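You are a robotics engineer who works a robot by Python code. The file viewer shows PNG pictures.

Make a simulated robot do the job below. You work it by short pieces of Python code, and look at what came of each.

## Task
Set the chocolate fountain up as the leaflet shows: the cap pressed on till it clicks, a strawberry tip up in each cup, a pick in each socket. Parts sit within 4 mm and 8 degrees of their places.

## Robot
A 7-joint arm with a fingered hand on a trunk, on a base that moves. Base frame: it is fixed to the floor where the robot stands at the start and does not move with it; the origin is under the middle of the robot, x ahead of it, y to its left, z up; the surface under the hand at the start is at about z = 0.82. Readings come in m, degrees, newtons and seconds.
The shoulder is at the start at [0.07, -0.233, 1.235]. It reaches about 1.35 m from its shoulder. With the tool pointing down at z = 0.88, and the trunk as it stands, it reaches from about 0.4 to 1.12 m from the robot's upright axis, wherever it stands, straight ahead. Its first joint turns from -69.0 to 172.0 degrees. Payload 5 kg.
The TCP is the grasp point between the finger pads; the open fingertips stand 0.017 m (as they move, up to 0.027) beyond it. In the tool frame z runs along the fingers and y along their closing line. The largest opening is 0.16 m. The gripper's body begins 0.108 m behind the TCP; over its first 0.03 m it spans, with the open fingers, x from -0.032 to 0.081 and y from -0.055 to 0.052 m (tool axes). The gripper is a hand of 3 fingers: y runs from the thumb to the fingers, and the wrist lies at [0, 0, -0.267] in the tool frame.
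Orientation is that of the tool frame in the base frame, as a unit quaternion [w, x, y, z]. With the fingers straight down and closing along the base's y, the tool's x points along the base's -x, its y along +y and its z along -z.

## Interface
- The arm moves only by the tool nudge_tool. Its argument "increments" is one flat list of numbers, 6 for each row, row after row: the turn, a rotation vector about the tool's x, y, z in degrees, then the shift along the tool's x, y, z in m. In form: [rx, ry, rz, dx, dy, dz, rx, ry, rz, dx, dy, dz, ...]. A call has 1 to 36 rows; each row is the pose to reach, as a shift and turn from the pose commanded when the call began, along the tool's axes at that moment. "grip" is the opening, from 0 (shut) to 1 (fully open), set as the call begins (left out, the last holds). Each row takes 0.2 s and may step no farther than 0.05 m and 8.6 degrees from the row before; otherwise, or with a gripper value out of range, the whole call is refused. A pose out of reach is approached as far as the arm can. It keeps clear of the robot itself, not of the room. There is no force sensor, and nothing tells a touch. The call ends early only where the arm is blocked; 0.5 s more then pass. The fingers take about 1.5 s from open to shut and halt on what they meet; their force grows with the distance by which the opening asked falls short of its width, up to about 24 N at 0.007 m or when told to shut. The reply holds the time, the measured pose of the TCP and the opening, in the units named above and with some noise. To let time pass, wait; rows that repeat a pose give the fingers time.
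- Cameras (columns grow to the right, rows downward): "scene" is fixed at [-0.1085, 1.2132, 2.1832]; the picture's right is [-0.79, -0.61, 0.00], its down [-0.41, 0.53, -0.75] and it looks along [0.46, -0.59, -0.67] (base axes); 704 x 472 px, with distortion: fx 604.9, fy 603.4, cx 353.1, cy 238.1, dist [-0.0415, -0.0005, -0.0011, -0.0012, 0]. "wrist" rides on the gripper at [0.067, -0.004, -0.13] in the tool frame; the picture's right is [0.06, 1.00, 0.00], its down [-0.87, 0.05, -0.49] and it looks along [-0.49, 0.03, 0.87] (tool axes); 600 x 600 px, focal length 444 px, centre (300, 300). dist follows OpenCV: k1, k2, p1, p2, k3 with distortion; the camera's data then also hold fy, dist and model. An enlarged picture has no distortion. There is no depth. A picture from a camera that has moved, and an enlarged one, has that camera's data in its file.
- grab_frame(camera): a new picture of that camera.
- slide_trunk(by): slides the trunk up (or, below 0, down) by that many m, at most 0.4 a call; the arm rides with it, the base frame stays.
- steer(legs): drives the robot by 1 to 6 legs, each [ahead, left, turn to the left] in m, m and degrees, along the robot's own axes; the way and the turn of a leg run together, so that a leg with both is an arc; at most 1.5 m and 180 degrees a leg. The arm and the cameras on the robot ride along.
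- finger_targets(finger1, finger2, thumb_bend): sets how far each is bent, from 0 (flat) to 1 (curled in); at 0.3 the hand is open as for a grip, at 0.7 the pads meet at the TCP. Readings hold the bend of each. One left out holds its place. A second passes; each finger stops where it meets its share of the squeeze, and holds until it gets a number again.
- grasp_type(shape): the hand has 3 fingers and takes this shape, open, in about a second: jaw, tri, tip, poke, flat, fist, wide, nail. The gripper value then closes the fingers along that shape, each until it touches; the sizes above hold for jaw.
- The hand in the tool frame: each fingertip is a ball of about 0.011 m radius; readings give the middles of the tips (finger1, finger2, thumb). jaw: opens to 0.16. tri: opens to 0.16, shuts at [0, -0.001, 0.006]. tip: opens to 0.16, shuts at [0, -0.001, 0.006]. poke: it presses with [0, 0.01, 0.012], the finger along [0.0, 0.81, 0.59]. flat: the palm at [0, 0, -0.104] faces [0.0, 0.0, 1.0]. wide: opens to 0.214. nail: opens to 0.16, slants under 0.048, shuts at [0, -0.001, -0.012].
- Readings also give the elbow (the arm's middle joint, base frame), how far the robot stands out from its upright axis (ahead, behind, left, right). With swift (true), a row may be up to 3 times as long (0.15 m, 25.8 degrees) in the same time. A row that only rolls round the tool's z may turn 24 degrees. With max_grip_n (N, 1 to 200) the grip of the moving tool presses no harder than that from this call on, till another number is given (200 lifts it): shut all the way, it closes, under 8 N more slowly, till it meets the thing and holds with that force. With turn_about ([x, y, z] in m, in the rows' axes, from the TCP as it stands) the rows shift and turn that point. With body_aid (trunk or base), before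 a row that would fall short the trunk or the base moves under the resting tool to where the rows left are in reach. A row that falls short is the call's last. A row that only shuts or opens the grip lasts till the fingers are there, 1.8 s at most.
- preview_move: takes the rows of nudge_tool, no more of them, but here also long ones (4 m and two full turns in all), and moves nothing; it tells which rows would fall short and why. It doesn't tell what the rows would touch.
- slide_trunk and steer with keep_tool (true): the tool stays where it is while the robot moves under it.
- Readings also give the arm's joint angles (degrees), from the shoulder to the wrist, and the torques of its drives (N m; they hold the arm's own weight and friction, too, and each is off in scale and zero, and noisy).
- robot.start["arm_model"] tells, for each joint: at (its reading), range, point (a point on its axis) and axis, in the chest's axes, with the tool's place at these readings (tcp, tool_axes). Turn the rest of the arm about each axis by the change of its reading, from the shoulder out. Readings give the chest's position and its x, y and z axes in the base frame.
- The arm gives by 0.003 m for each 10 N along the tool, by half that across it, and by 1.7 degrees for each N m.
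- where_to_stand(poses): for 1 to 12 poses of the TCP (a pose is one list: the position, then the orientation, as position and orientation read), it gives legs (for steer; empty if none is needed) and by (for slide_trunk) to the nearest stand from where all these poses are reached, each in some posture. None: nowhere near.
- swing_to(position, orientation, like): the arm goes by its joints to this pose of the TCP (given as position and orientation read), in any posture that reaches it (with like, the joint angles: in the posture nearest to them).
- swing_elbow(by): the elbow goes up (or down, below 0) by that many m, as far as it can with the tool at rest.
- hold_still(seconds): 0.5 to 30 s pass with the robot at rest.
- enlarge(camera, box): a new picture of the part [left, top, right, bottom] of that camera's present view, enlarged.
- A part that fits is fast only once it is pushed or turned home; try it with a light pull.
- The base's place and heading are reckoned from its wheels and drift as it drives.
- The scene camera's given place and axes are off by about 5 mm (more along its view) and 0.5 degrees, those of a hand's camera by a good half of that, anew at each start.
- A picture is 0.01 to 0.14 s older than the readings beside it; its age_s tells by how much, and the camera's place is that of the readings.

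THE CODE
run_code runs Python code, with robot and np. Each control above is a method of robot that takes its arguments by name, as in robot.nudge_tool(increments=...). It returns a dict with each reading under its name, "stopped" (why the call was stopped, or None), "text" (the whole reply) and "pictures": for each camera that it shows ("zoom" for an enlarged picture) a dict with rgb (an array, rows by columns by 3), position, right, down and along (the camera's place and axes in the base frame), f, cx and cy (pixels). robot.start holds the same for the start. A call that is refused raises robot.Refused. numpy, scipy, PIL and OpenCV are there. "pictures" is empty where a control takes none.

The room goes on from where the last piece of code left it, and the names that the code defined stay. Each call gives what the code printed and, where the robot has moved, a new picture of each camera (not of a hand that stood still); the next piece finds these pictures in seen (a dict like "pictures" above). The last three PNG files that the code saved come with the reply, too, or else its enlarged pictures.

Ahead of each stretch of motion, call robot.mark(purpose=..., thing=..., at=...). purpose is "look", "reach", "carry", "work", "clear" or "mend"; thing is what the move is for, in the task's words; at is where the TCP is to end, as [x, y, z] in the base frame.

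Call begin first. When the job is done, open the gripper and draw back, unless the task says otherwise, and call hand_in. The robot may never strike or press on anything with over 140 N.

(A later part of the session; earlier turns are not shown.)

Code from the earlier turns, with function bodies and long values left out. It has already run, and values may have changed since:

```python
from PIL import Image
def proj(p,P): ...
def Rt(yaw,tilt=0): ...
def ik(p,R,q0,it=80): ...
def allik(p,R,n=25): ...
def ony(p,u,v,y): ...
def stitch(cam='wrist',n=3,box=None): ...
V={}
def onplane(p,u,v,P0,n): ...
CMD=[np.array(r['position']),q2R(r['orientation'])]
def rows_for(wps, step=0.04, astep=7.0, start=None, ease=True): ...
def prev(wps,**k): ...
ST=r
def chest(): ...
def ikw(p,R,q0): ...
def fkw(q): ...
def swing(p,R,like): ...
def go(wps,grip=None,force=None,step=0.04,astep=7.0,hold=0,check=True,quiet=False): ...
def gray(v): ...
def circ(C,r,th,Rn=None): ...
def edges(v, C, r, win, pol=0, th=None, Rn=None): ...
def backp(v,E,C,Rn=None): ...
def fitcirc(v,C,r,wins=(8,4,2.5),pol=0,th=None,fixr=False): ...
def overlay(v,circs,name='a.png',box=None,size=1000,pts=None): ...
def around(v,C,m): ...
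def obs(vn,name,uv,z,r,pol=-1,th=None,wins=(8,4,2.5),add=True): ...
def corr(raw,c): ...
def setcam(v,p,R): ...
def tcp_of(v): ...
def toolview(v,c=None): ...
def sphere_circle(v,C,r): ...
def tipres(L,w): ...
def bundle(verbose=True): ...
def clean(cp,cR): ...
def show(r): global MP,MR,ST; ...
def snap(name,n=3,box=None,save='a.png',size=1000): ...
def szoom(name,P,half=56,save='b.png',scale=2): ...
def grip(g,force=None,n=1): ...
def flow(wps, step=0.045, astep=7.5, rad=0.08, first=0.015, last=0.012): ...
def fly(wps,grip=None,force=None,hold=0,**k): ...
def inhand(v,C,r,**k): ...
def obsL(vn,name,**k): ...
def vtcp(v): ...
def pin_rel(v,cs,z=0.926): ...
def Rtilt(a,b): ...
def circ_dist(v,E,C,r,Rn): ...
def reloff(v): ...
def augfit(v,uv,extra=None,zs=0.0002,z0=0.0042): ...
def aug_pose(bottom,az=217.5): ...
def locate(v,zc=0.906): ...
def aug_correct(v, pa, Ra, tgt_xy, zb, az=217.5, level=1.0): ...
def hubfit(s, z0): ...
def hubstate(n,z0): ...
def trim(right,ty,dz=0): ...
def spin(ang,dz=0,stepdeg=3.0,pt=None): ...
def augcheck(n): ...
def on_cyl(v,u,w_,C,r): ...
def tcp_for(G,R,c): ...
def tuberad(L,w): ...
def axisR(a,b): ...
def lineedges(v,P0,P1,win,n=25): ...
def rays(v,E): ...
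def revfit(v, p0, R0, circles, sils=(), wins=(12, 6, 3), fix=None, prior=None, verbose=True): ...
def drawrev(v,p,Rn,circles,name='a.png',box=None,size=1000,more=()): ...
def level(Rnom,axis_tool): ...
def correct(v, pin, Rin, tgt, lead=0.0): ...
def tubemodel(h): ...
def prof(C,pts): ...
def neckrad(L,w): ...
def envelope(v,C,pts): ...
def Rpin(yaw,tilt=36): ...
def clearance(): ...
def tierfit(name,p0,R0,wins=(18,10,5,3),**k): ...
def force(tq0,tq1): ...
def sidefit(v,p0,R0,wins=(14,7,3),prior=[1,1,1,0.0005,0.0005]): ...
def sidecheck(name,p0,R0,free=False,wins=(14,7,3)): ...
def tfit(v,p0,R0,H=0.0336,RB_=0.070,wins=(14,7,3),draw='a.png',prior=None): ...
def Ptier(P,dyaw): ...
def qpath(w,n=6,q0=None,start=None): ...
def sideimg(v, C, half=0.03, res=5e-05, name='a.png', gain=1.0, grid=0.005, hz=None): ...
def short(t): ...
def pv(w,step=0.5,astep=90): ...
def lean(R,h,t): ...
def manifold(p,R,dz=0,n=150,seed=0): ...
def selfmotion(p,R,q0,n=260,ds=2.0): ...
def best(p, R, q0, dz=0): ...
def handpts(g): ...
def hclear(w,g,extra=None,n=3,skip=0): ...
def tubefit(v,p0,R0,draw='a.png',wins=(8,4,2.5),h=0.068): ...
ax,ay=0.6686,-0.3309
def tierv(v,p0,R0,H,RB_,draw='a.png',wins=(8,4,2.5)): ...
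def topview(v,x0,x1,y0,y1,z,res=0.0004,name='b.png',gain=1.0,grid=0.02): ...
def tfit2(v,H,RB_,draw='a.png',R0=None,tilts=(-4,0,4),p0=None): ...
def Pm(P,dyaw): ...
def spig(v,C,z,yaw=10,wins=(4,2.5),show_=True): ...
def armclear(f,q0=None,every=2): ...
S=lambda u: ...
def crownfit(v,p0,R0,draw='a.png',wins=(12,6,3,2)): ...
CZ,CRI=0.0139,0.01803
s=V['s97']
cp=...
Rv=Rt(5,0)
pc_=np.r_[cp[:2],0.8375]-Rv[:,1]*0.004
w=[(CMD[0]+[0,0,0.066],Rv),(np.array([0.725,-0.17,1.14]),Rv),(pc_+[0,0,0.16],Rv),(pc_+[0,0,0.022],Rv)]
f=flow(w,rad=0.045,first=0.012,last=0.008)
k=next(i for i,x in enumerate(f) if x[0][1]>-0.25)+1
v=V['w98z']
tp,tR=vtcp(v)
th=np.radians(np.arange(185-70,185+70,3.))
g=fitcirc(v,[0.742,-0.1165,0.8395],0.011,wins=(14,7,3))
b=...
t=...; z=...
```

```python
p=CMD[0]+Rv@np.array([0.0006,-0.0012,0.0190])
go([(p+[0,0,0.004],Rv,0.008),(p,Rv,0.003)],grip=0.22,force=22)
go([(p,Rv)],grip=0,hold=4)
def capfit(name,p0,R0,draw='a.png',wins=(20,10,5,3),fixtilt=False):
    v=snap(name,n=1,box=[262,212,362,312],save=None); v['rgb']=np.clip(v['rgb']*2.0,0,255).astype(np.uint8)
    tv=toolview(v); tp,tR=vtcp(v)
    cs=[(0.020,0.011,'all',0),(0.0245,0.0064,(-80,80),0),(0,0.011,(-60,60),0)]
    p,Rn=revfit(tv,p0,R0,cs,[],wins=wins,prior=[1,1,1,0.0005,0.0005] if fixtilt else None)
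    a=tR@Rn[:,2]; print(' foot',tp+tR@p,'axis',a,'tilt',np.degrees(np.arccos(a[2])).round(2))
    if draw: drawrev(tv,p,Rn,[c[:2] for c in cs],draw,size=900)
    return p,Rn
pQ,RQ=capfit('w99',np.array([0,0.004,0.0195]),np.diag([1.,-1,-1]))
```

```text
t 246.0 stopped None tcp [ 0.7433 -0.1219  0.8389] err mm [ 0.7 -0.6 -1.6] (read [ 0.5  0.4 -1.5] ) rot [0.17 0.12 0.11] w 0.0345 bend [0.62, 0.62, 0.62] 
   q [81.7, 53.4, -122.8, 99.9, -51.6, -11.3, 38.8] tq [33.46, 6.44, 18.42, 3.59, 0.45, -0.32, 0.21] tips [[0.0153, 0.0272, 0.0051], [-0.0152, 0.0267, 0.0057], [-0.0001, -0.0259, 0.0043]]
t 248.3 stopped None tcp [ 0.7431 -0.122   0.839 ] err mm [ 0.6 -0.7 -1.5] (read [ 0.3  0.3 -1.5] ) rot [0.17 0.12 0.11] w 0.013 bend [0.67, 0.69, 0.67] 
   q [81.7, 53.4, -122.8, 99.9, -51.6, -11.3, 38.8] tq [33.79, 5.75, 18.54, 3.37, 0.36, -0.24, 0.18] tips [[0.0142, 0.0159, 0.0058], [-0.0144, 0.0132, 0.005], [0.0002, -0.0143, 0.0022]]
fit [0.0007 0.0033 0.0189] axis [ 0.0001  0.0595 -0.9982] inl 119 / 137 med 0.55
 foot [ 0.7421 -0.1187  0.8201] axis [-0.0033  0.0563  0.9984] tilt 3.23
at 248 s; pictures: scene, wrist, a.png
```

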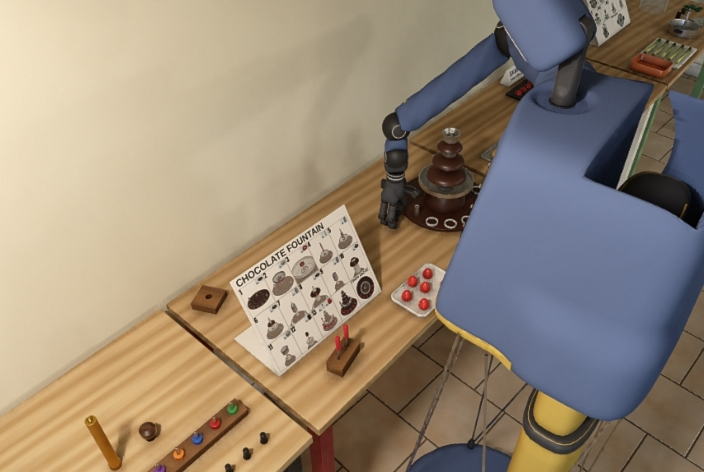

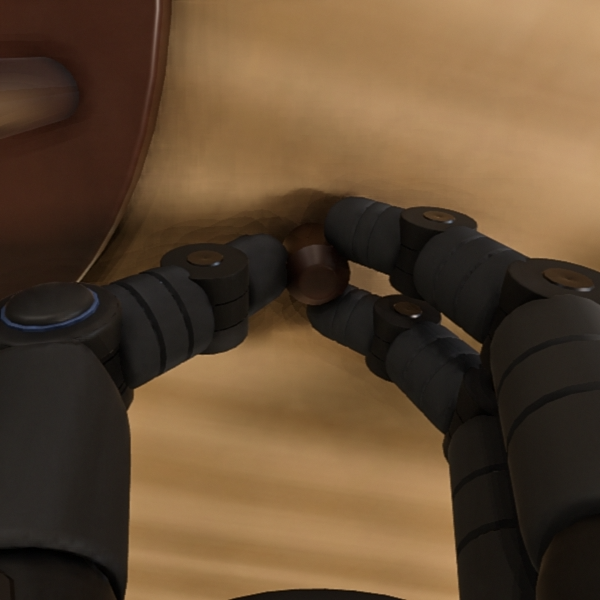

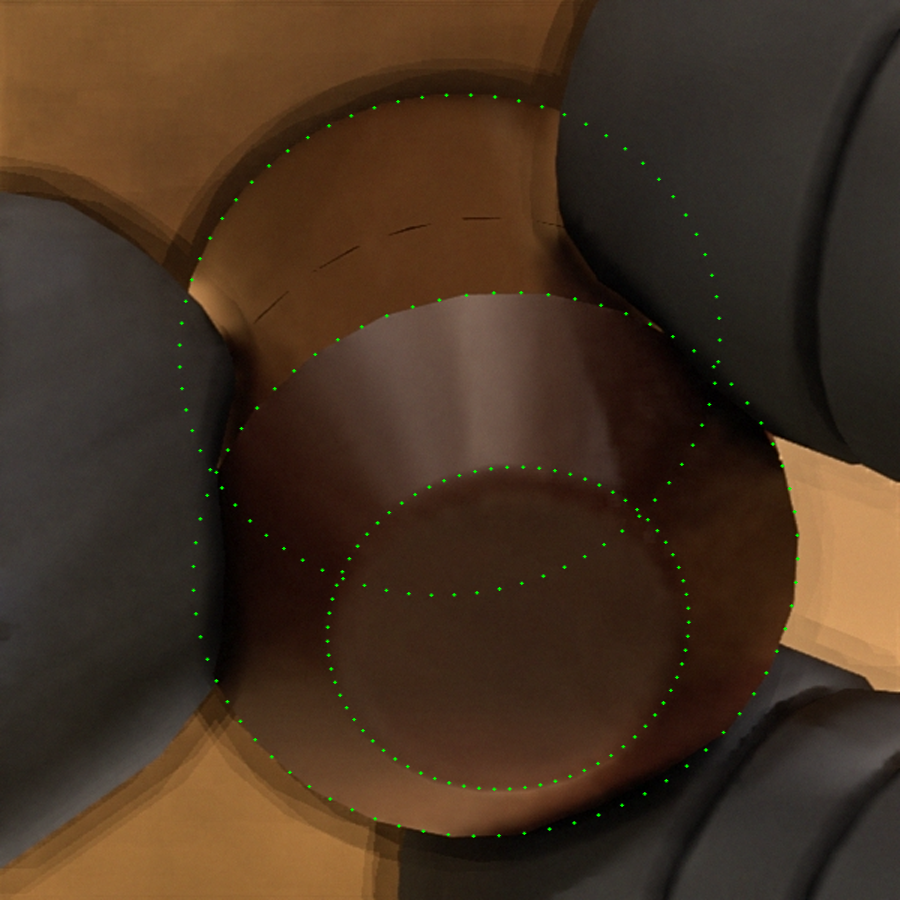

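```python
robot.mark(purpose='carry',thing='cap',at=[float(ax),float(ay),1.15])
Rl=level(Rv,RQ[:,2]); PIN=np.array([0.6684,-0.3314,1.131])
top=PIN+[0,0,0.030]-Rl@pQ
w=[(CMD[0]+[0,0.004,0.14],Rv),(np.array([0.725,-0.17,top[2]+0.004]),Rl),(top,Rl)]
f=flow(w,rad=0.07,last=0.010); print(hclear(f,0.05,extra=np.array([np.r_[pQ-[0,0,0.011],0.0156]])),pv(w+[(top-[0,0,0.05],Rl)],step=0.05))
fly(w,step=0.045,rad=0.07,first=0.01,last=0.010)
pQ,RQ=capfit('w100z',pQ,RQ,draw='b.png'); print(pQ,RQ[:,2])
v=snap('w100',save=None); tp,tR=vtcp(v)
cr,crR=revfit(v,np.array([0.6684,-0.3316,1.0855]),np.eye(3),[(0.0285,0.0296,(-110,110),0),(0.0285,0.027,(-110,110),0)],[],wins=(8,4,2.5),prior=[1,1,1,0.002,0.002])
f1=fitcirc(v,np.r_[cr[:2],1.1187],0.009,wins=(8,4,2.5)); print('collar',f1['C'],f1['r'],f1['n'],f1['rms'])
f2=fitcirc(v,np.r_[f1['C'][:2],1.131],0.0032,wins=(6,4,2.5)); print('pin',f2['C'],f2['r'],f2['n'],f2['rms'])
overlay(v,[(cr+[0,0,0.0285],0.0296),(f1['C'],f1['r']),(f2['C'],f2['r']),(tp+tR@pQ,0.011)],box=around(v,[ax,ay,1.13],0.04));
```

```text
[ 29.  39.  63.  85. 109. 118. 118. 119. 105.  76.  48.  32.  26.  25.] every row is in reach | 
t 251.6 stopped None tcp [ 0.671  -0.3352  1.1782] err mm [ 1.5  0.5 -1.5] (read [ 2.1 -0.5 -0.7] ) rot [0.18 0.15 0.05] w 0.0132 bend [0.68, 0.7, 0.67] 
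   q [120.9, 82.5, -124.3, 109.8, -84.2, 5.4, 21.0] tq [16.62, -24.08, 23.0, 0.52, 0.37, -0.21, 0.2] tips [[0.0146, 0.0161, 0.0047], [-0.0149, 0.0118, 0.0052], [0.0002, -0.0143, 0.0022]]
fit [0.0007 0.0033 0.019 ] axis [-0.0127  0.0778 -0.9969] inl 115 / 123 med 0.45
 foot [ 0.6698 -0.3309  1.1595] axis [0.0137 0.0163 0.9998] tilt 1.22
[0.0007 0.0033 0.019 ] [-0.0127  0.0778 -0.9969]
fit [ 0.6698 -0.3315  1.085 ] axis [-0.     -0.0001  1.    ] inl 121 / 121 med 0.25
collar [ 0.6688 -0.3311  1.1187] 0.00932441811189642 28 0.4774974490474274
pin [ 0.6683 -0.3308  1.131 ] 0.0033182226478340824 28 0.5913215323981419
at 252 s; pictures: scene, wrist, b.png, a.png
```

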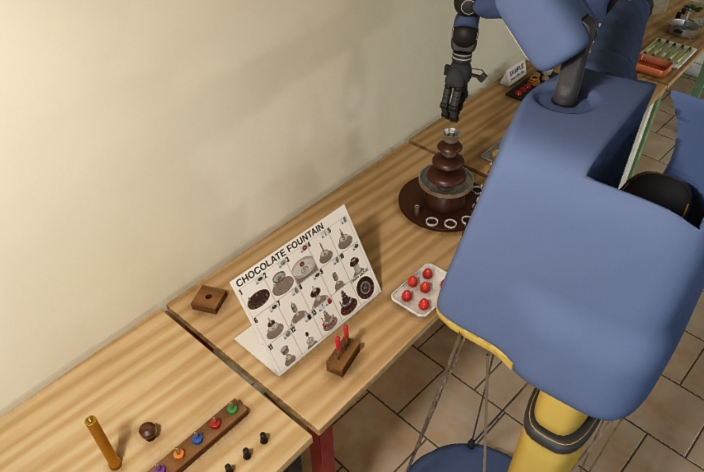

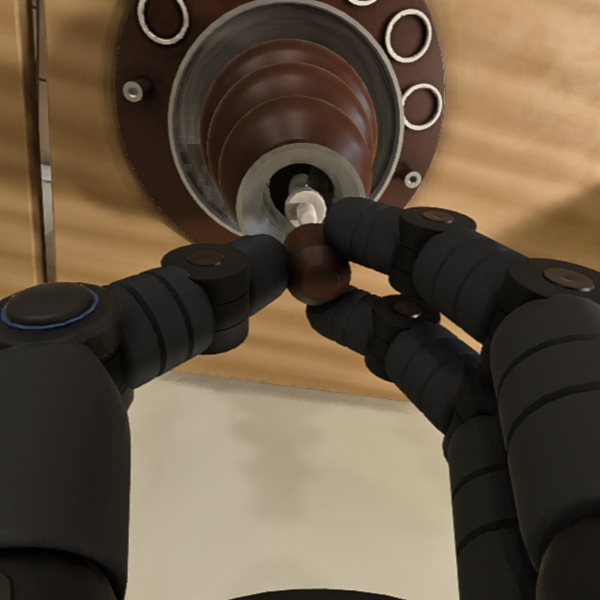

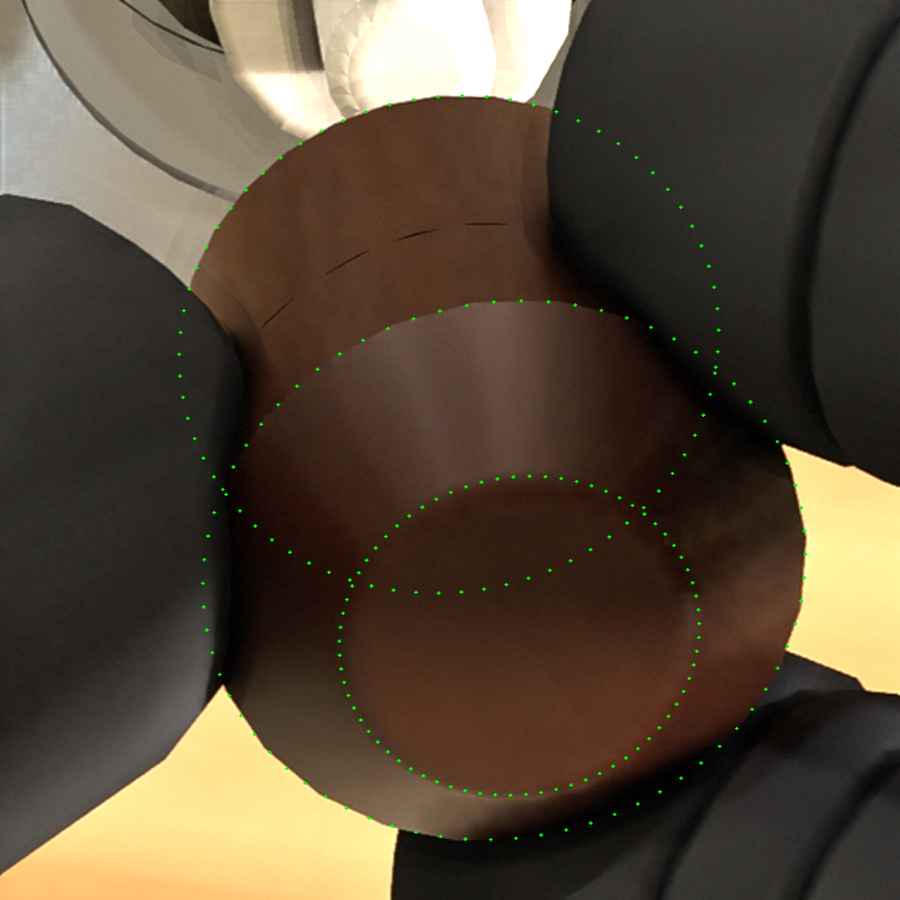

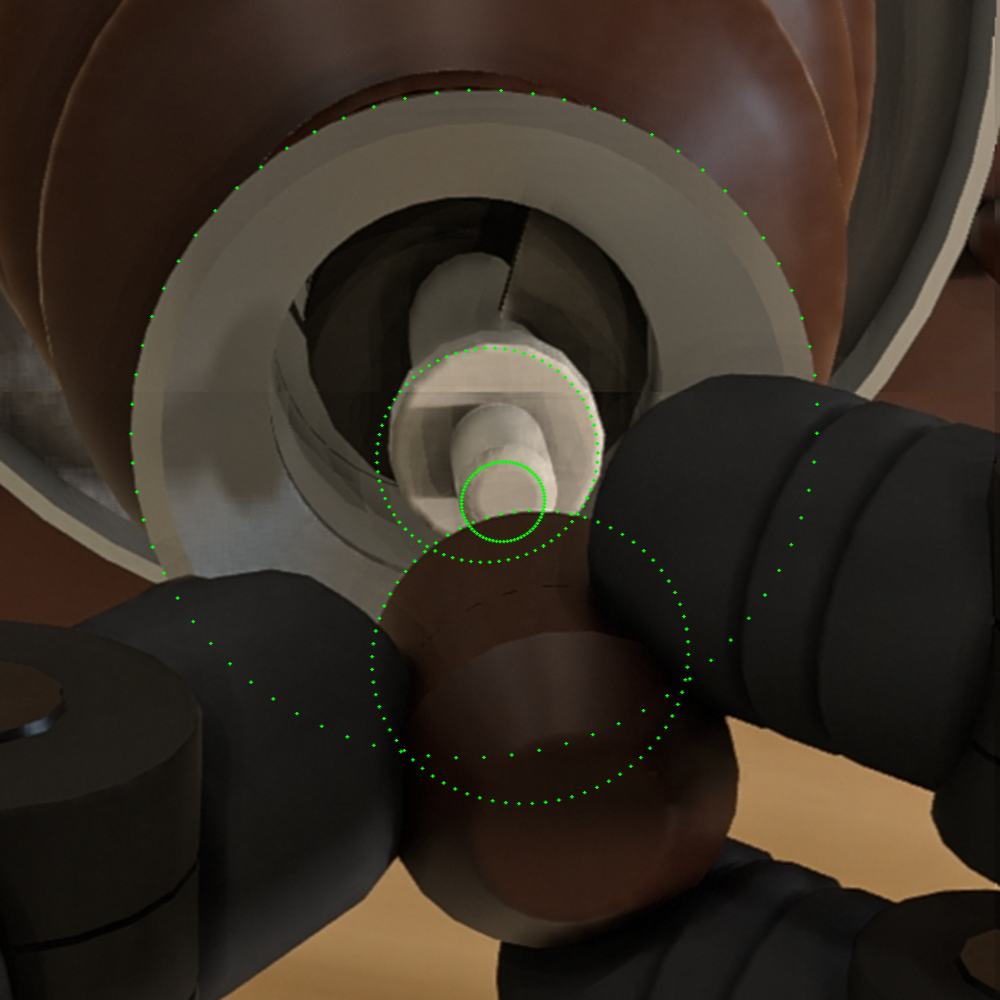

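```python
v=snap('w100y',n=1,box=[262,165,352,255],save=None); tp,tR=vtcp(v)
print(tp-vtcp(V['w100'])[0])
for z in (1.1190,):
    f1=fitcirc(v,[0.6684,-0.3305,z],0.0089,wins=(12,6,3),fixr=True); print('collar',f1['C'],f1['r'],f1['n'],f1['rms'])
f2=fitcirc(v,np.r_[f1['C'][:2],1.1303],0.004,wins=(10,5,3),fixr=True); print('pin chamfer foot',f2['C'],f2['r'],f2['n'],f2['rms'])
f3=fitcirc(v,np.r_[f1['C'][:2],1.119],0.004,wins=(10,5,3),fixr=True,th=np.radians(np.arange(185-80,185+80,4.))); print('pin root',f3['C'],f3['r'],f3['n'],f3['rms'])
overlay(v,[(f1['C'],f1['r']),(f2['C'],f2['r']),(f3['C'],f3['r']),(tp+tR@pQ,0.011)],size=1000); print('cap foot',tp+tR@pQ)
```

```text
[0. 0. 0.]
collar [ 0.6679 -0.3305  1.119 ] 0.0089 47 0.6030575638233474
pin chamfer foot [ 0.6678 -0.3305  1.1303] 0.004 38 0.6269639875440414
pin root [ 0.6679 -0.3305  1.119 ] 0.004 32 0.39332690517317104
cap foot [ 0.6698 -0.3309  1.1595]
at 252 s; pictures: a.png
```

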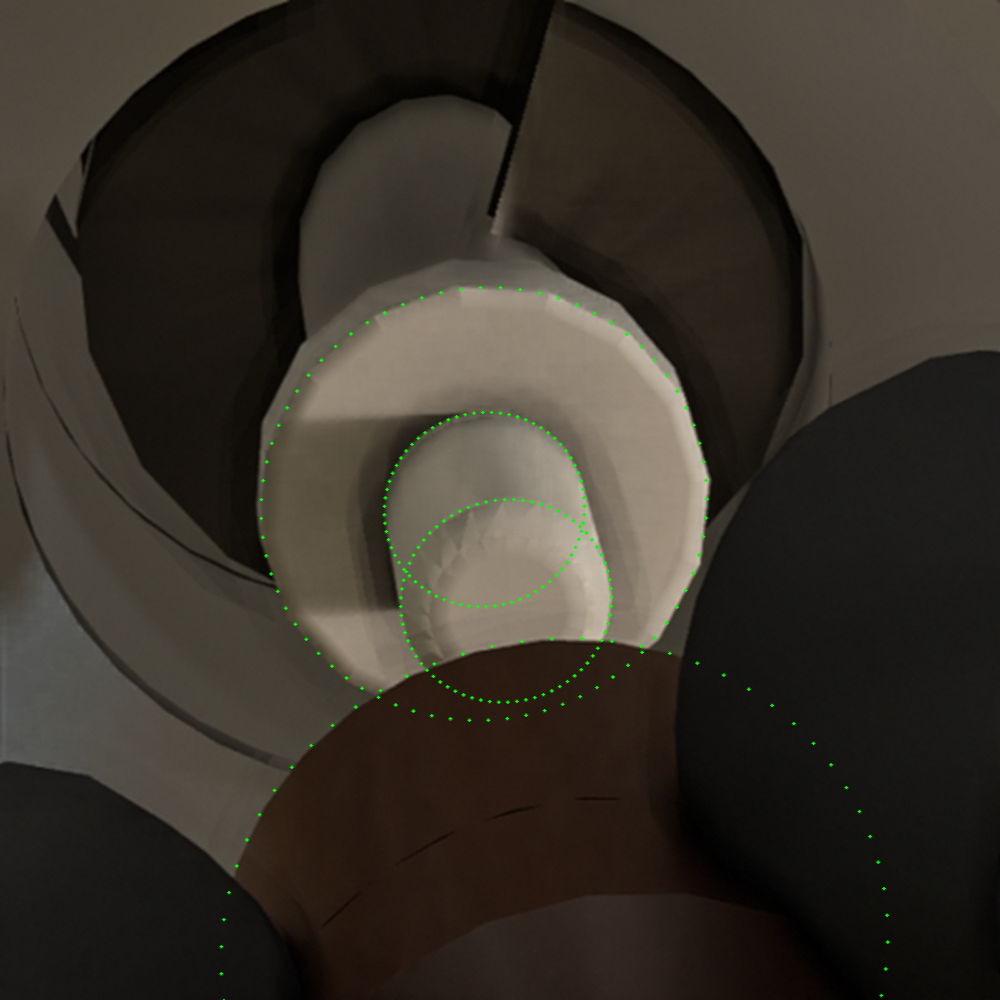

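```python
PIN=np.array([0.6679,-0.3305,1.1313]); pinrel=PIN-cr
pc,Rc_=correct(V['w100z'],pQ,RQ,PIN+[0,0,0.0025])
go([(pc+[0,0,0.016],Rc_),(pc+[0,0,0.004],Rc_),(pc,Rc_)]); tq0=ST['joint torques']
pQ,RQ=capfit('w101z',pQ,RQ,draw='b.png')
v=snap('w101',save=None); tp,tR=vtcp(v)
cr2,_=revfit(v,cr,np.eye(3),[(0.0285,0.0296,(-80,80),0),(0.0285,0.027,(-80,80),0)],[],wins=(14,8,4,2.5),prior=[1,1,0.0003,0.0005,0.0005])
print('pin now',cr2+pinrel,'foot',tp+tR@pQ)
overlay(v,[(cr2+[0,0,0.0285],0.0296),(cr2+pinrel-[0,0,0.0123],0.009),(tp+tR@pQ,0.011)],box=around(v,[ax,ay,1.13],0.04));
```

```text
t 252.6 stopped None tcp [ 0.6676 -0.3359  1.1534] err mm [ 0.3 -0.3 -0.5] (read [ 1.6  0.  -0.2] ) rot [0.   0.08 0.1 ] w 0.0132 bend [0.68, 0.7, 0.67] 
   q [118.6, 83.5, -124.5, 109.8, -81.1, 4.2, 20.2] tq [16.94, -21.57, 23.09, 0.84, 0.46, -0.2, 0.15] tips [[0.0146, 0.0161, 0.0047], [-0.0149, 0.0118, 0.0052], [0.0002, -0.0143, 0.0022]]
fit [0.0008 0.0032 0.0189] axis [-0.0127  0.0797 -0.9967] inl 110 / 119 med 0.41
 foot [ 0.6667 -0.3313  1.1348] axis [-0.0013  0.005   1.    ] tilt 0.3
fit [ 0.6685 -0.3323  1.0849] axis [0. 0. 1.] inl 97 / 98 med 0.25
pin now [ 0.6667 -0.3312  1.1312] foot [ 0.6667 -0.3313  1.1348]
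at 253 s; pictures: scene, wrist, b.png, a.png
```

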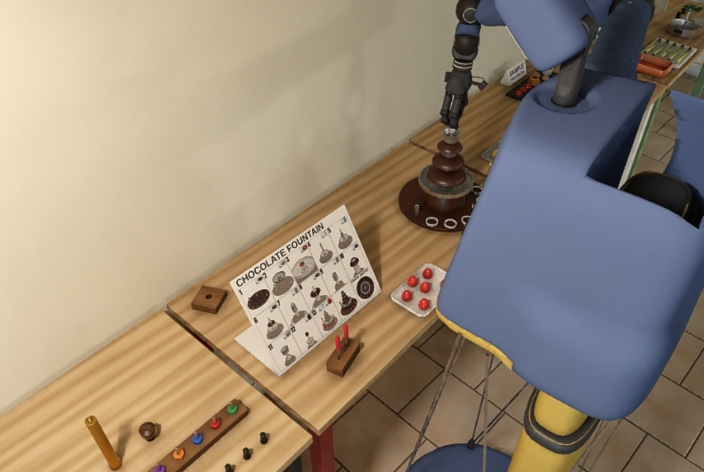

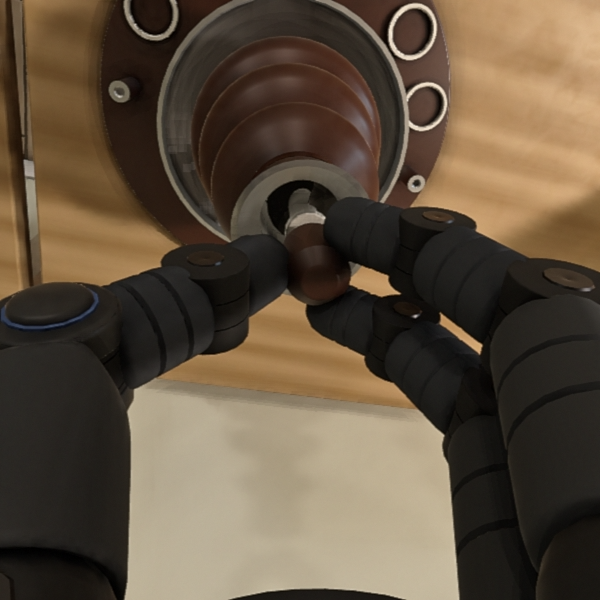

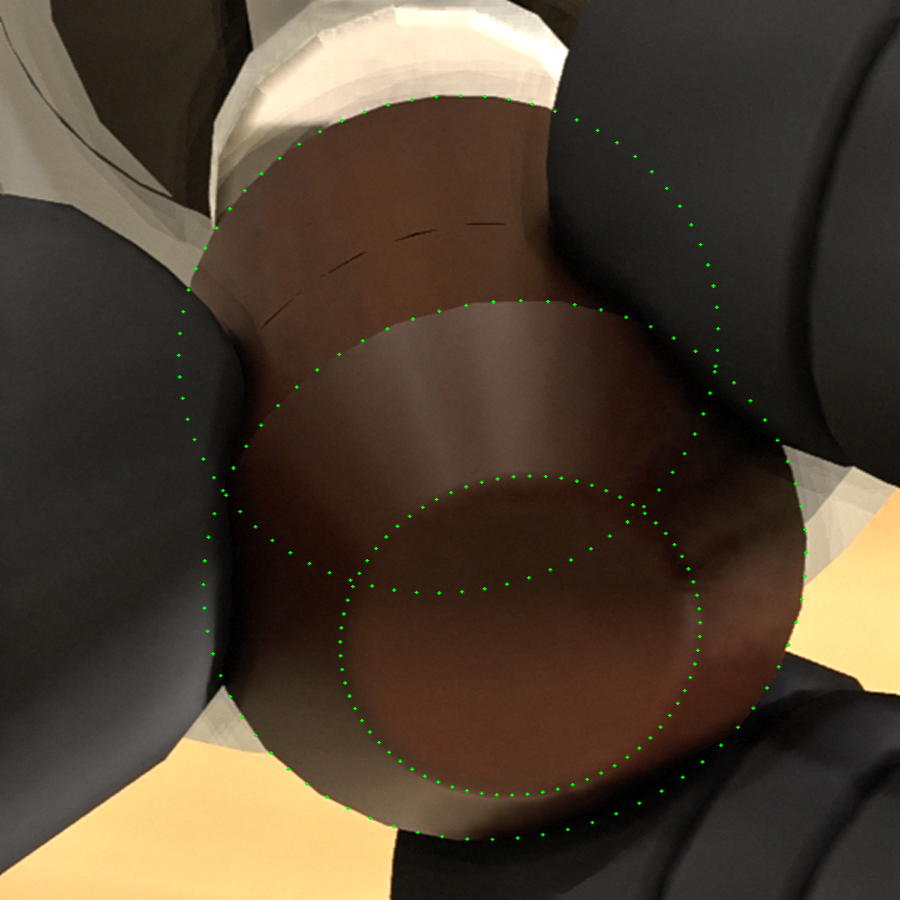

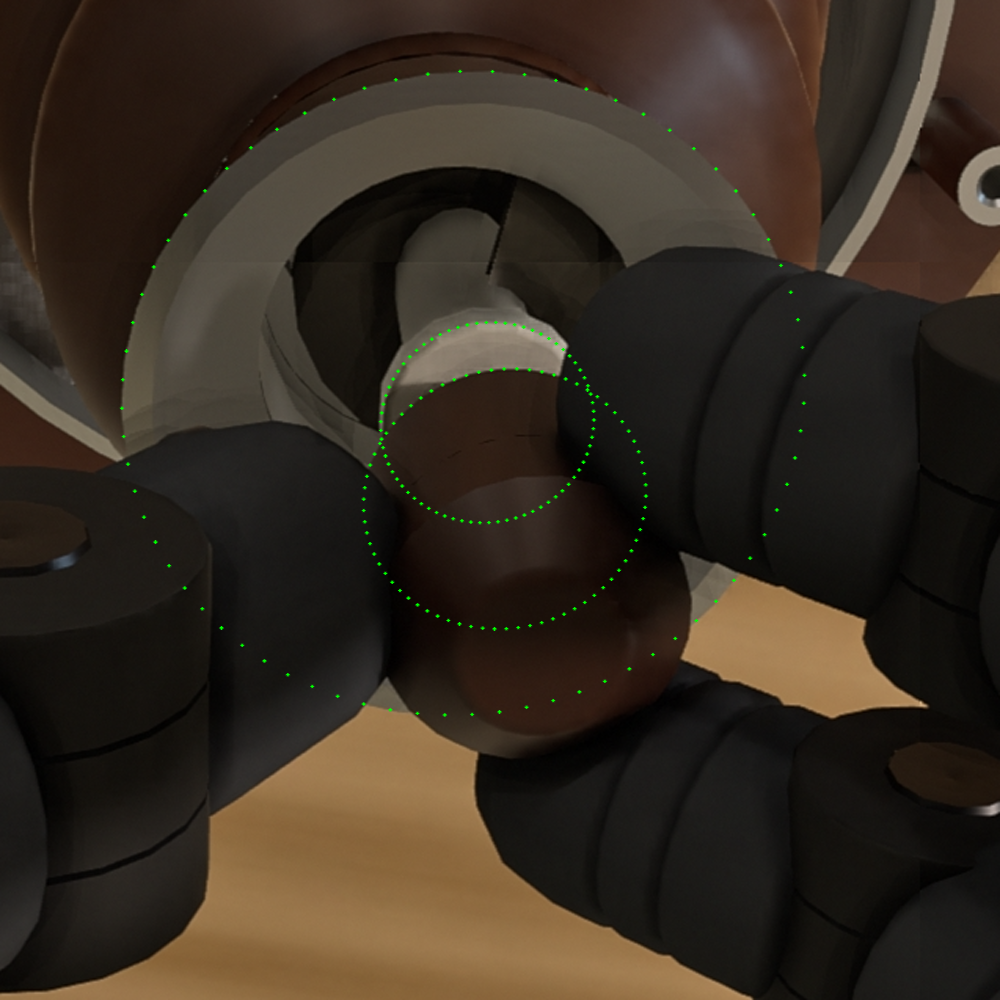

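```python
def capstate(n):
    global pQ,RQ
    pQ,RQ=capfit('w%dz'%n,pQ,RQ,draw='b.png')
    v=snap('w%d'%n,save=None); tp,tR=vtcp(v)
    c,_=revfit(v,cr2,np.eye(3),[(0.0285,0.0296,(-75,75),0),(0.0285,0.027,(-75,75),0),(CZ,CRI,(-60,60),0)],[],wins=(14,8,4,2.5),prior=[1,1,1,0.0005,0.0005])
    foot=tp+tR@pQ; print('in hand',pQ,'foot - crown',(foot-c).round(4),'(seat would be',(pinrel-[0,0,0.0123]).round(4),')'); return v,c
pS=CMD[0]+[0,0,-0.0159]; RS=CMD[1].copy(); robot.mark(purpose='work',thing='cap',at=list(map(float,pS)))
go([(CMD[0]+[0,0,-0.008],RS,0.002),(pS,RS,0.0027)])
v,c=capstate(102); print(force(tq0,ST['joint torques'])); tq1=ST['joint torques']
s=szoom('s102',[ax,ay,1.12],half=20,save='a.png',scale=1.5)
```

```text
t 254.4 stopped None tcp [ 0.6689 -0.3365  1.1381] err mm [ 1.6 -0.9  0. ] (read [ 0.5  0.4 -1. ] ) rot [-0.07  0.12  0.05] w 0.013 bend [0.68, 0.7, 0.67] 
   q [117.1, 83.3, -124.8, 109.5, -79.3, 3.5, 20.1] tq [14.9, -21.01, 21.42, 0.65, 0.56, -0.08, 0.14] tips [[0.0146, 0.0161, 0.0047], [-0.0149, 0.0118, 0.0052], [0.0002, -0.0143, 0.0022]]
fit [0.0008 0.0032 0.0188] axis [-0.0172  0.0794 -0.9967] inl 117 / 125 med 0.37
 foot [ 0.6679 -0.332   1.1196] axis [0.0039 0.0065 1.    ] tilt 0.43
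fit [ 0.6698 -0.333   1.085 ] axis [-0.0002 -0.0001  1.    ] inl 124 / 125 med 0.26
in hand [0.0008 0.0032 0.0188] foot - crown [-0.0018  0.0011  0.0345] (seat would be [-0.0019  0.001   0.034 ] )
[-0.5168 -0.0561  4.3353]
at 254 s; pictures: scene, wrist, b.png, a.png
```

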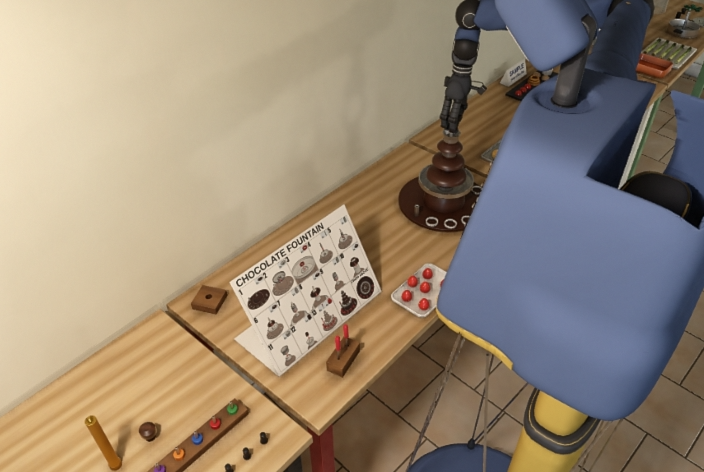

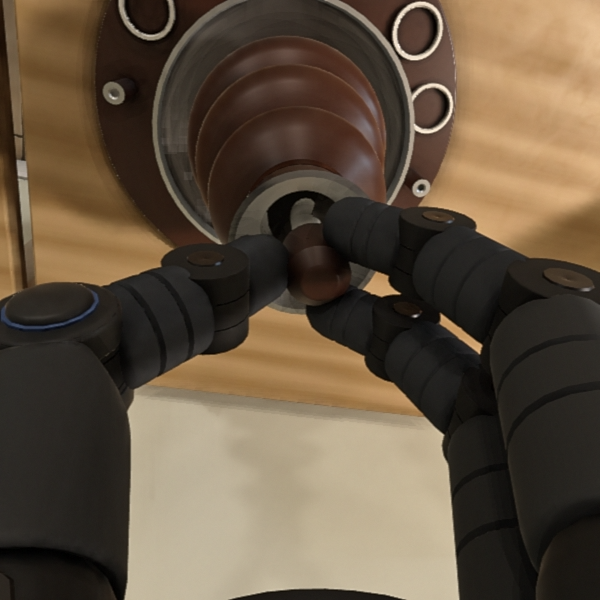

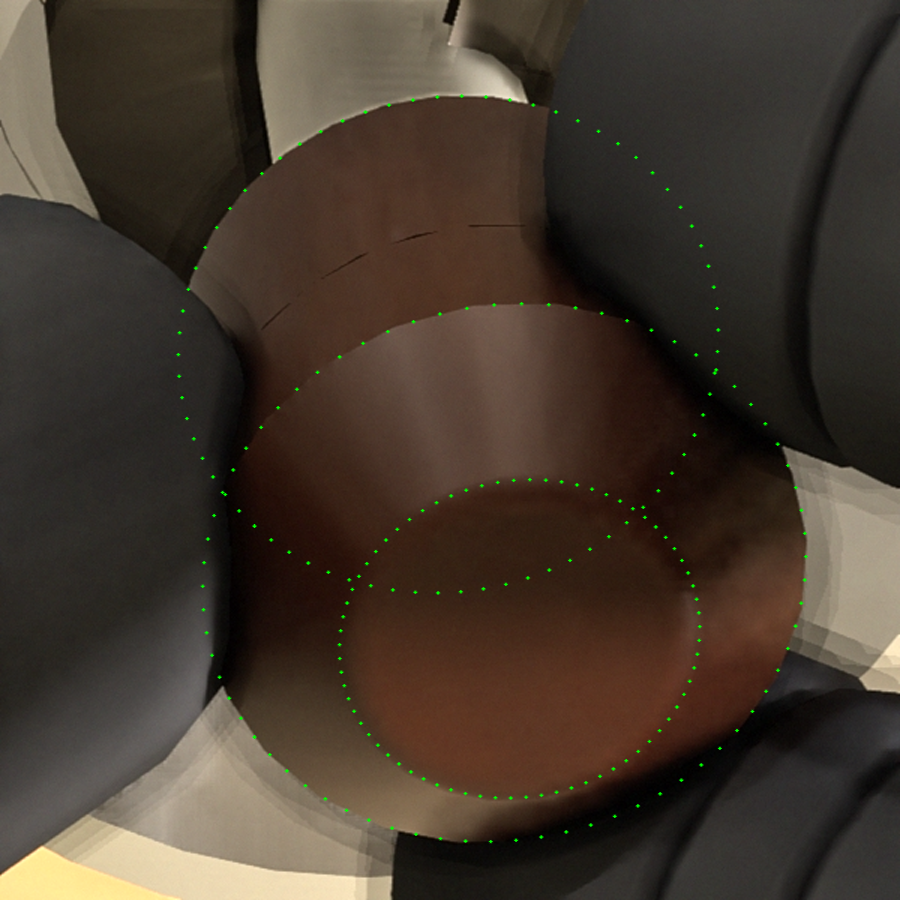

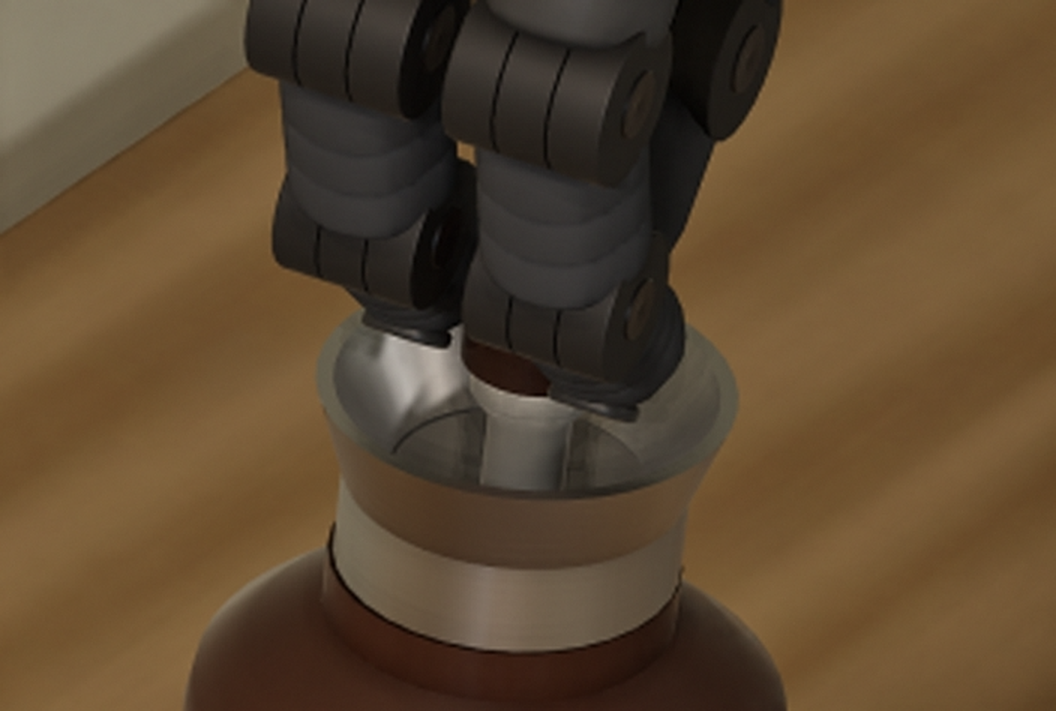

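```python
go([(pS+[0,0,-0.006],RS,0.0015)])
v,c=capstate(103); print(force(tq0,ST['joint torques']),force(tq1,ST['joint torques']))
s=szoom('s103',[ax,ay,1.12],half=20,save='a.png',scale=1.5)
```

```text
t 255.5 stopped None tcp [ 0.6694 -0.3367  1.1376] err mm [ 2.  -1.1  5.6] (read [1.1 0.7 4.8] ) rot [-0.06 -0.04  0.04] w 0.013 bend [0.68, 0.7, 0.67] 
   q [116.6, 83.2, -124.8, 109.3, -78.9, 3.5, 19.9] tq [9.97, -18.34, 16.36, 0.77, 0.46, -0.17, 0.15] tips [[0.0146, 0.0161, 0.0047], [-0.0149, 0.0118, 0.0052], [0.0002, -0.0143, 0.0022]]
fit [0.0009 0.0033 0.0179] axis [-0.0199  0.0801 -0.9966] inl 119 / 129 med 0.31
 foot [ 0.6684 -0.3321  1.12  ] axis [0.0037 0.0071 1.    ] tilt 0.46
fit [ 0.6695 -0.3338  1.0867] axis [-0.0003 -0.      1.    ] inl 125 / 125 med 0.47
in hand [0.0009 0.0033 0.0179] foot - crown [-0.0011  0.0017  0.0333] (seat would be [-0.0019  0.001   0.034 ] )
[ 0.5178  0.4617 14.0575] [1.0153 0.5114 9.7313]
at 255 s; pictures: scene, wrist, b.png, a.png
```

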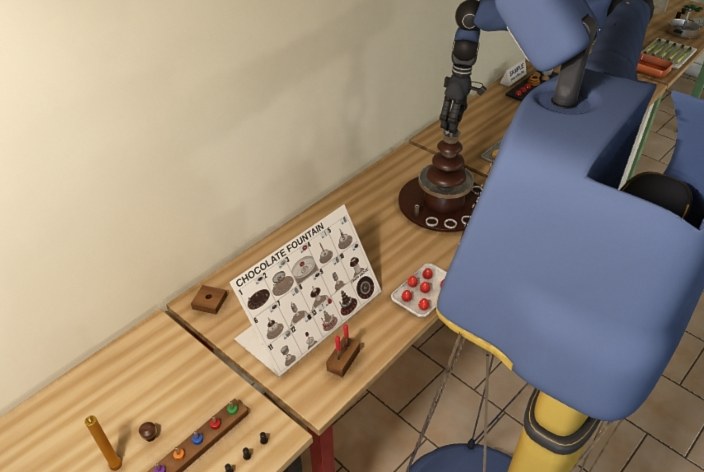

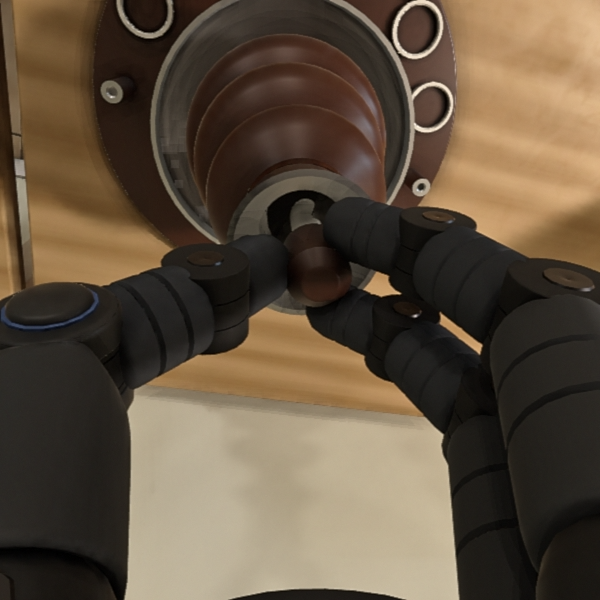

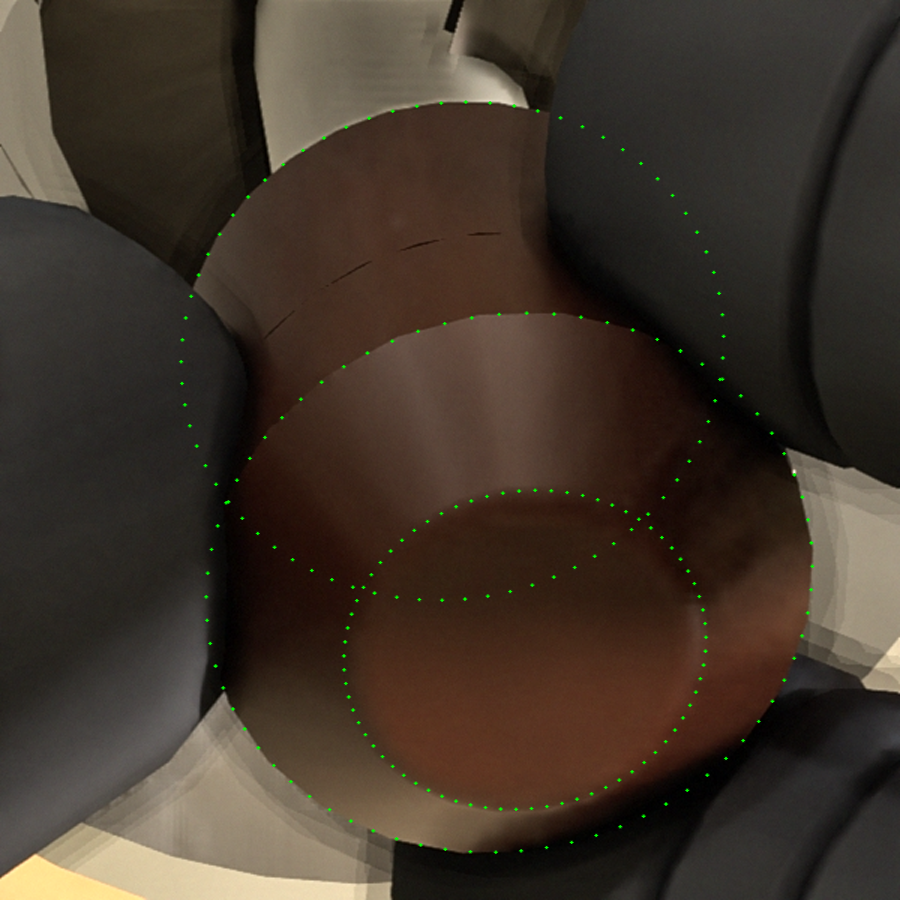

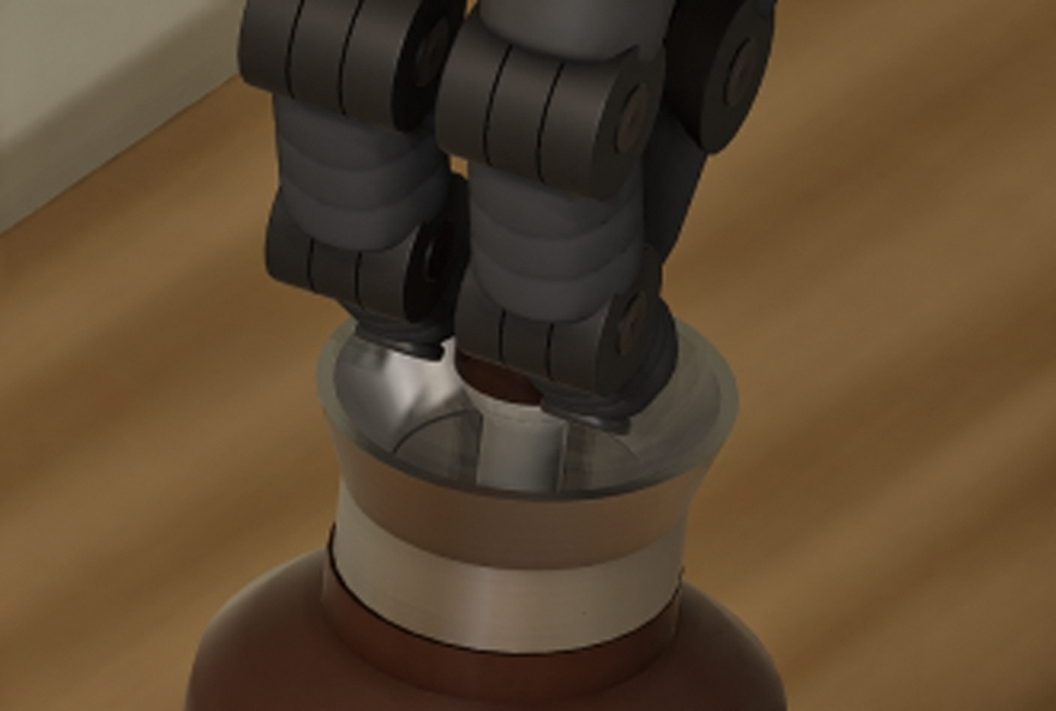

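```python
go([(pS+[0,0,-0.0105],RS,0.0015)])
v,c=capstate(104); print(force(tq0,ST['joint torques']),force(tq1,ST['joint torques']))
s=szoom('s104',[ax,ay,1.12],half=20,save='a.png',scale=1.5)
```

```text
t 256.2 stopped None tcp [ 0.6693 -0.3355  1.1348] err mm [2.  0.1 7.2] (read [ 1.4 -1.1  7.6] ) rot [ 0.02 -0.12  0.1 ] w 0.0135 bend [0.68, 0.7, 0.67] 
   q [116.3, 83.2, -124.8, 109.1, -78.6, 3.5, 19.7] tq [6.09, -17.12, 12.19, 0.73, 0.31, -0.36, 0.19] tips [[0.0146, 0.0161, 0.0047], [-0.0149, 0.0118, 0.0052], [0.0002, -0.0143, 0.0022]]
fit [0.001  0.0035 0.0166] axis [-0.0214  0.0805 -0.9965] inl 115 / 129 med 0.43
 foot [ 0.6682 -0.3309  1.1184] axis [0.0037 0.0062 1.    ] tilt 0.41
fit [ 0.6693 -0.3327  1.085 ] axis [-0.003 -0.     1.   ] inl 126 / 127 med 0.26
in hand [0.001  0.0035 0.0166] foot - crown [-0.0011  0.0018  0.0334] (seat would be [-0.0019  0.001   0.034 ] )
[ 0.3488  0.5115 22.5341] [ 0.8394  0.5574 18.2138]
at 256 s; pictures: scene, wrist, b.png, a.png
```

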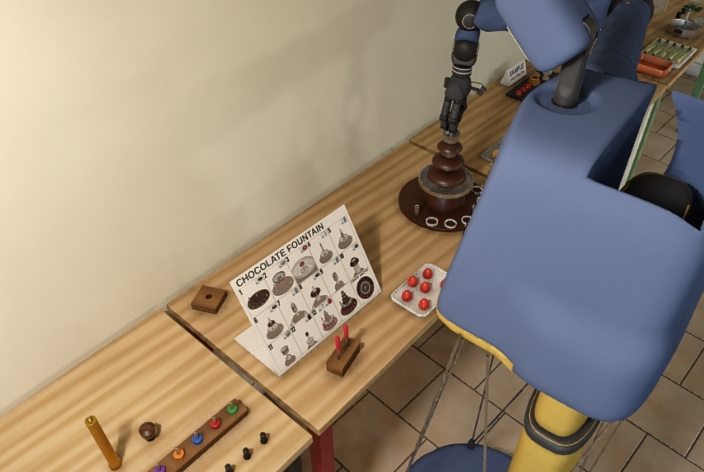

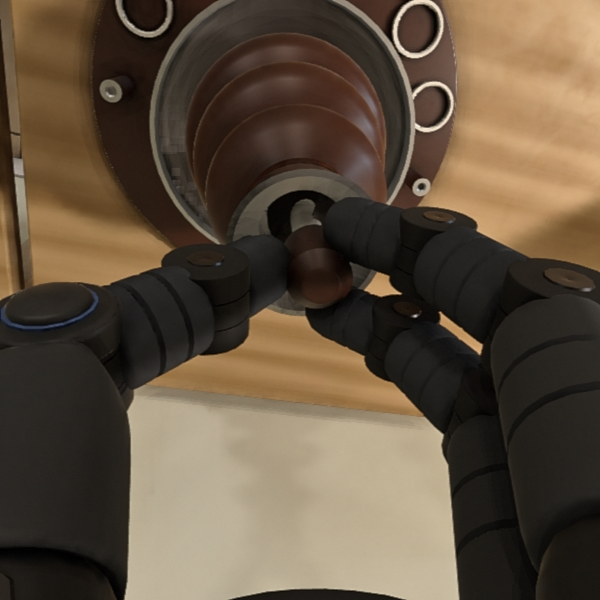

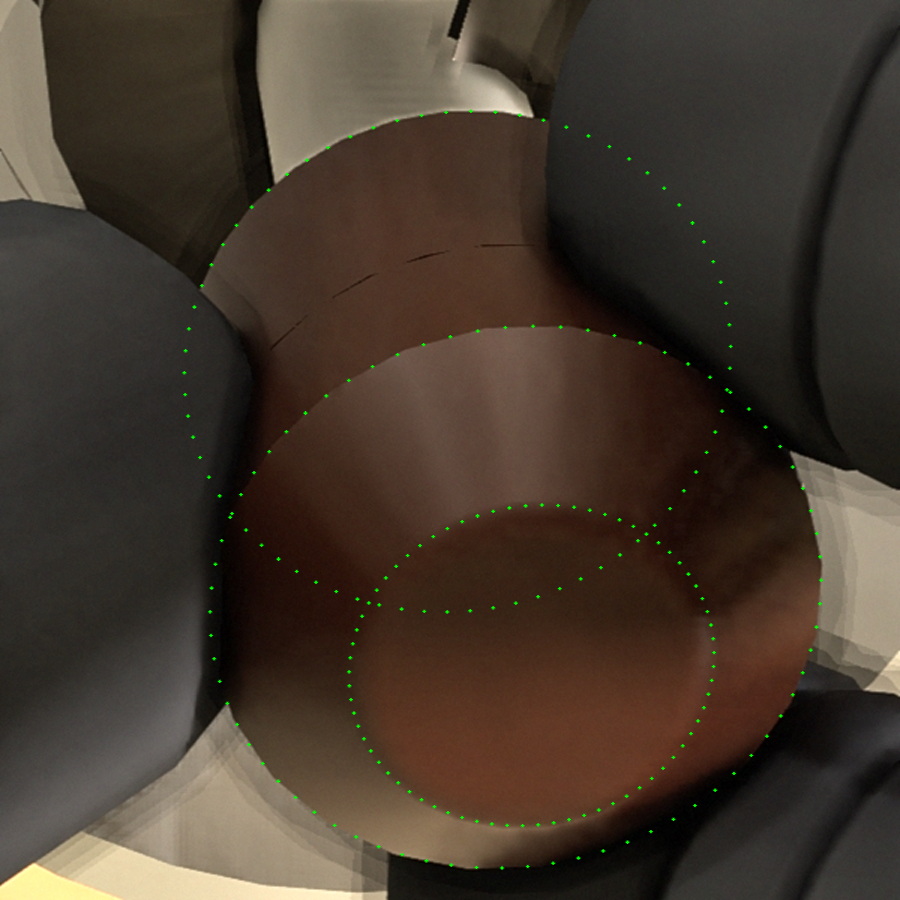

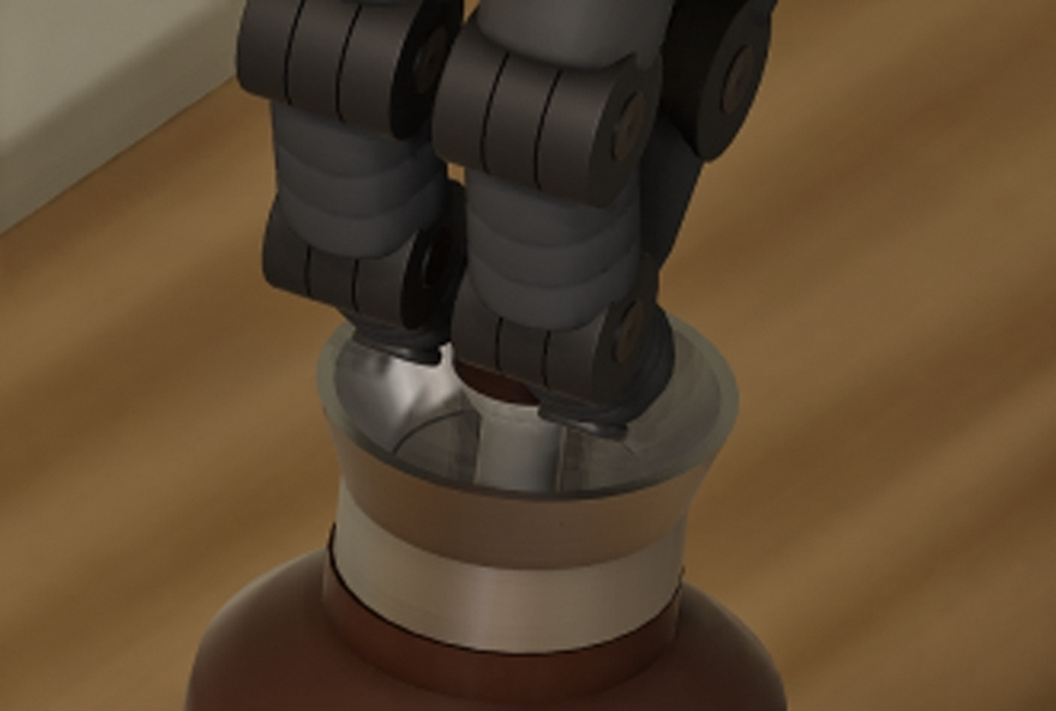

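```python
go([(pS+[0,0,-0.004],RS,0.0033),(pS+[0,0,-0.0003],RS,0.0013)])
v,c=capstate(105); print(force(tq0,ST['joint torques']),force(tq1,ST['joint torques']))
s=szoom('s105',[ax,ay,1.12],half=20,save='a.png',scale=1.5)
```

```text
t 257.4 stopped None tcp [ 0.668  -0.3367  1.1358] err mm [ 0.7 -1.  -1.9] (read [ 1.4 -0.7 -1.4] ) rot [0.01 0.08 0.1 ] w 0.0121 bend [0.67, 0.7, 0.67] 
   q [116.5, 83.4, -124.3, 109.5, -79.3, 3.5, 19.9] tq [14.79, -20.47, 21.42, 1.33, 0.32, -0.14, 0.21] tips [[0.0146, 0.0161, 0.0047], [-0.0149, 0.0118, 0.0052], [0.0002, -0.0143, 0.0022]]
fit [0.001  0.0036 0.0184] axis [-0.0133  0.0785 -0.9968] inl 121 / 129 med 0.46
 foot [ 0.6668 -0.3318  1.1178] axis [-0.0007  0.0038  1.    ] tilt 0.22
fit [ 0.6688 -0.3328  1.0844] axis [-0.0002 -0.0001  1.    ] inl 120 / 122 med 0.27
in hand [0.001  0.0036 0.0184] foot - crown [-0.002   0.001   0.0334] (seat would be [-0.0019  0.001   0.034 ] )
[ 1.004  -0.3763  3.3037] [ 1.4967 -0.3247 -1.0234]
at 257 s; pictures: scene, wrist, b.png, a.png
```

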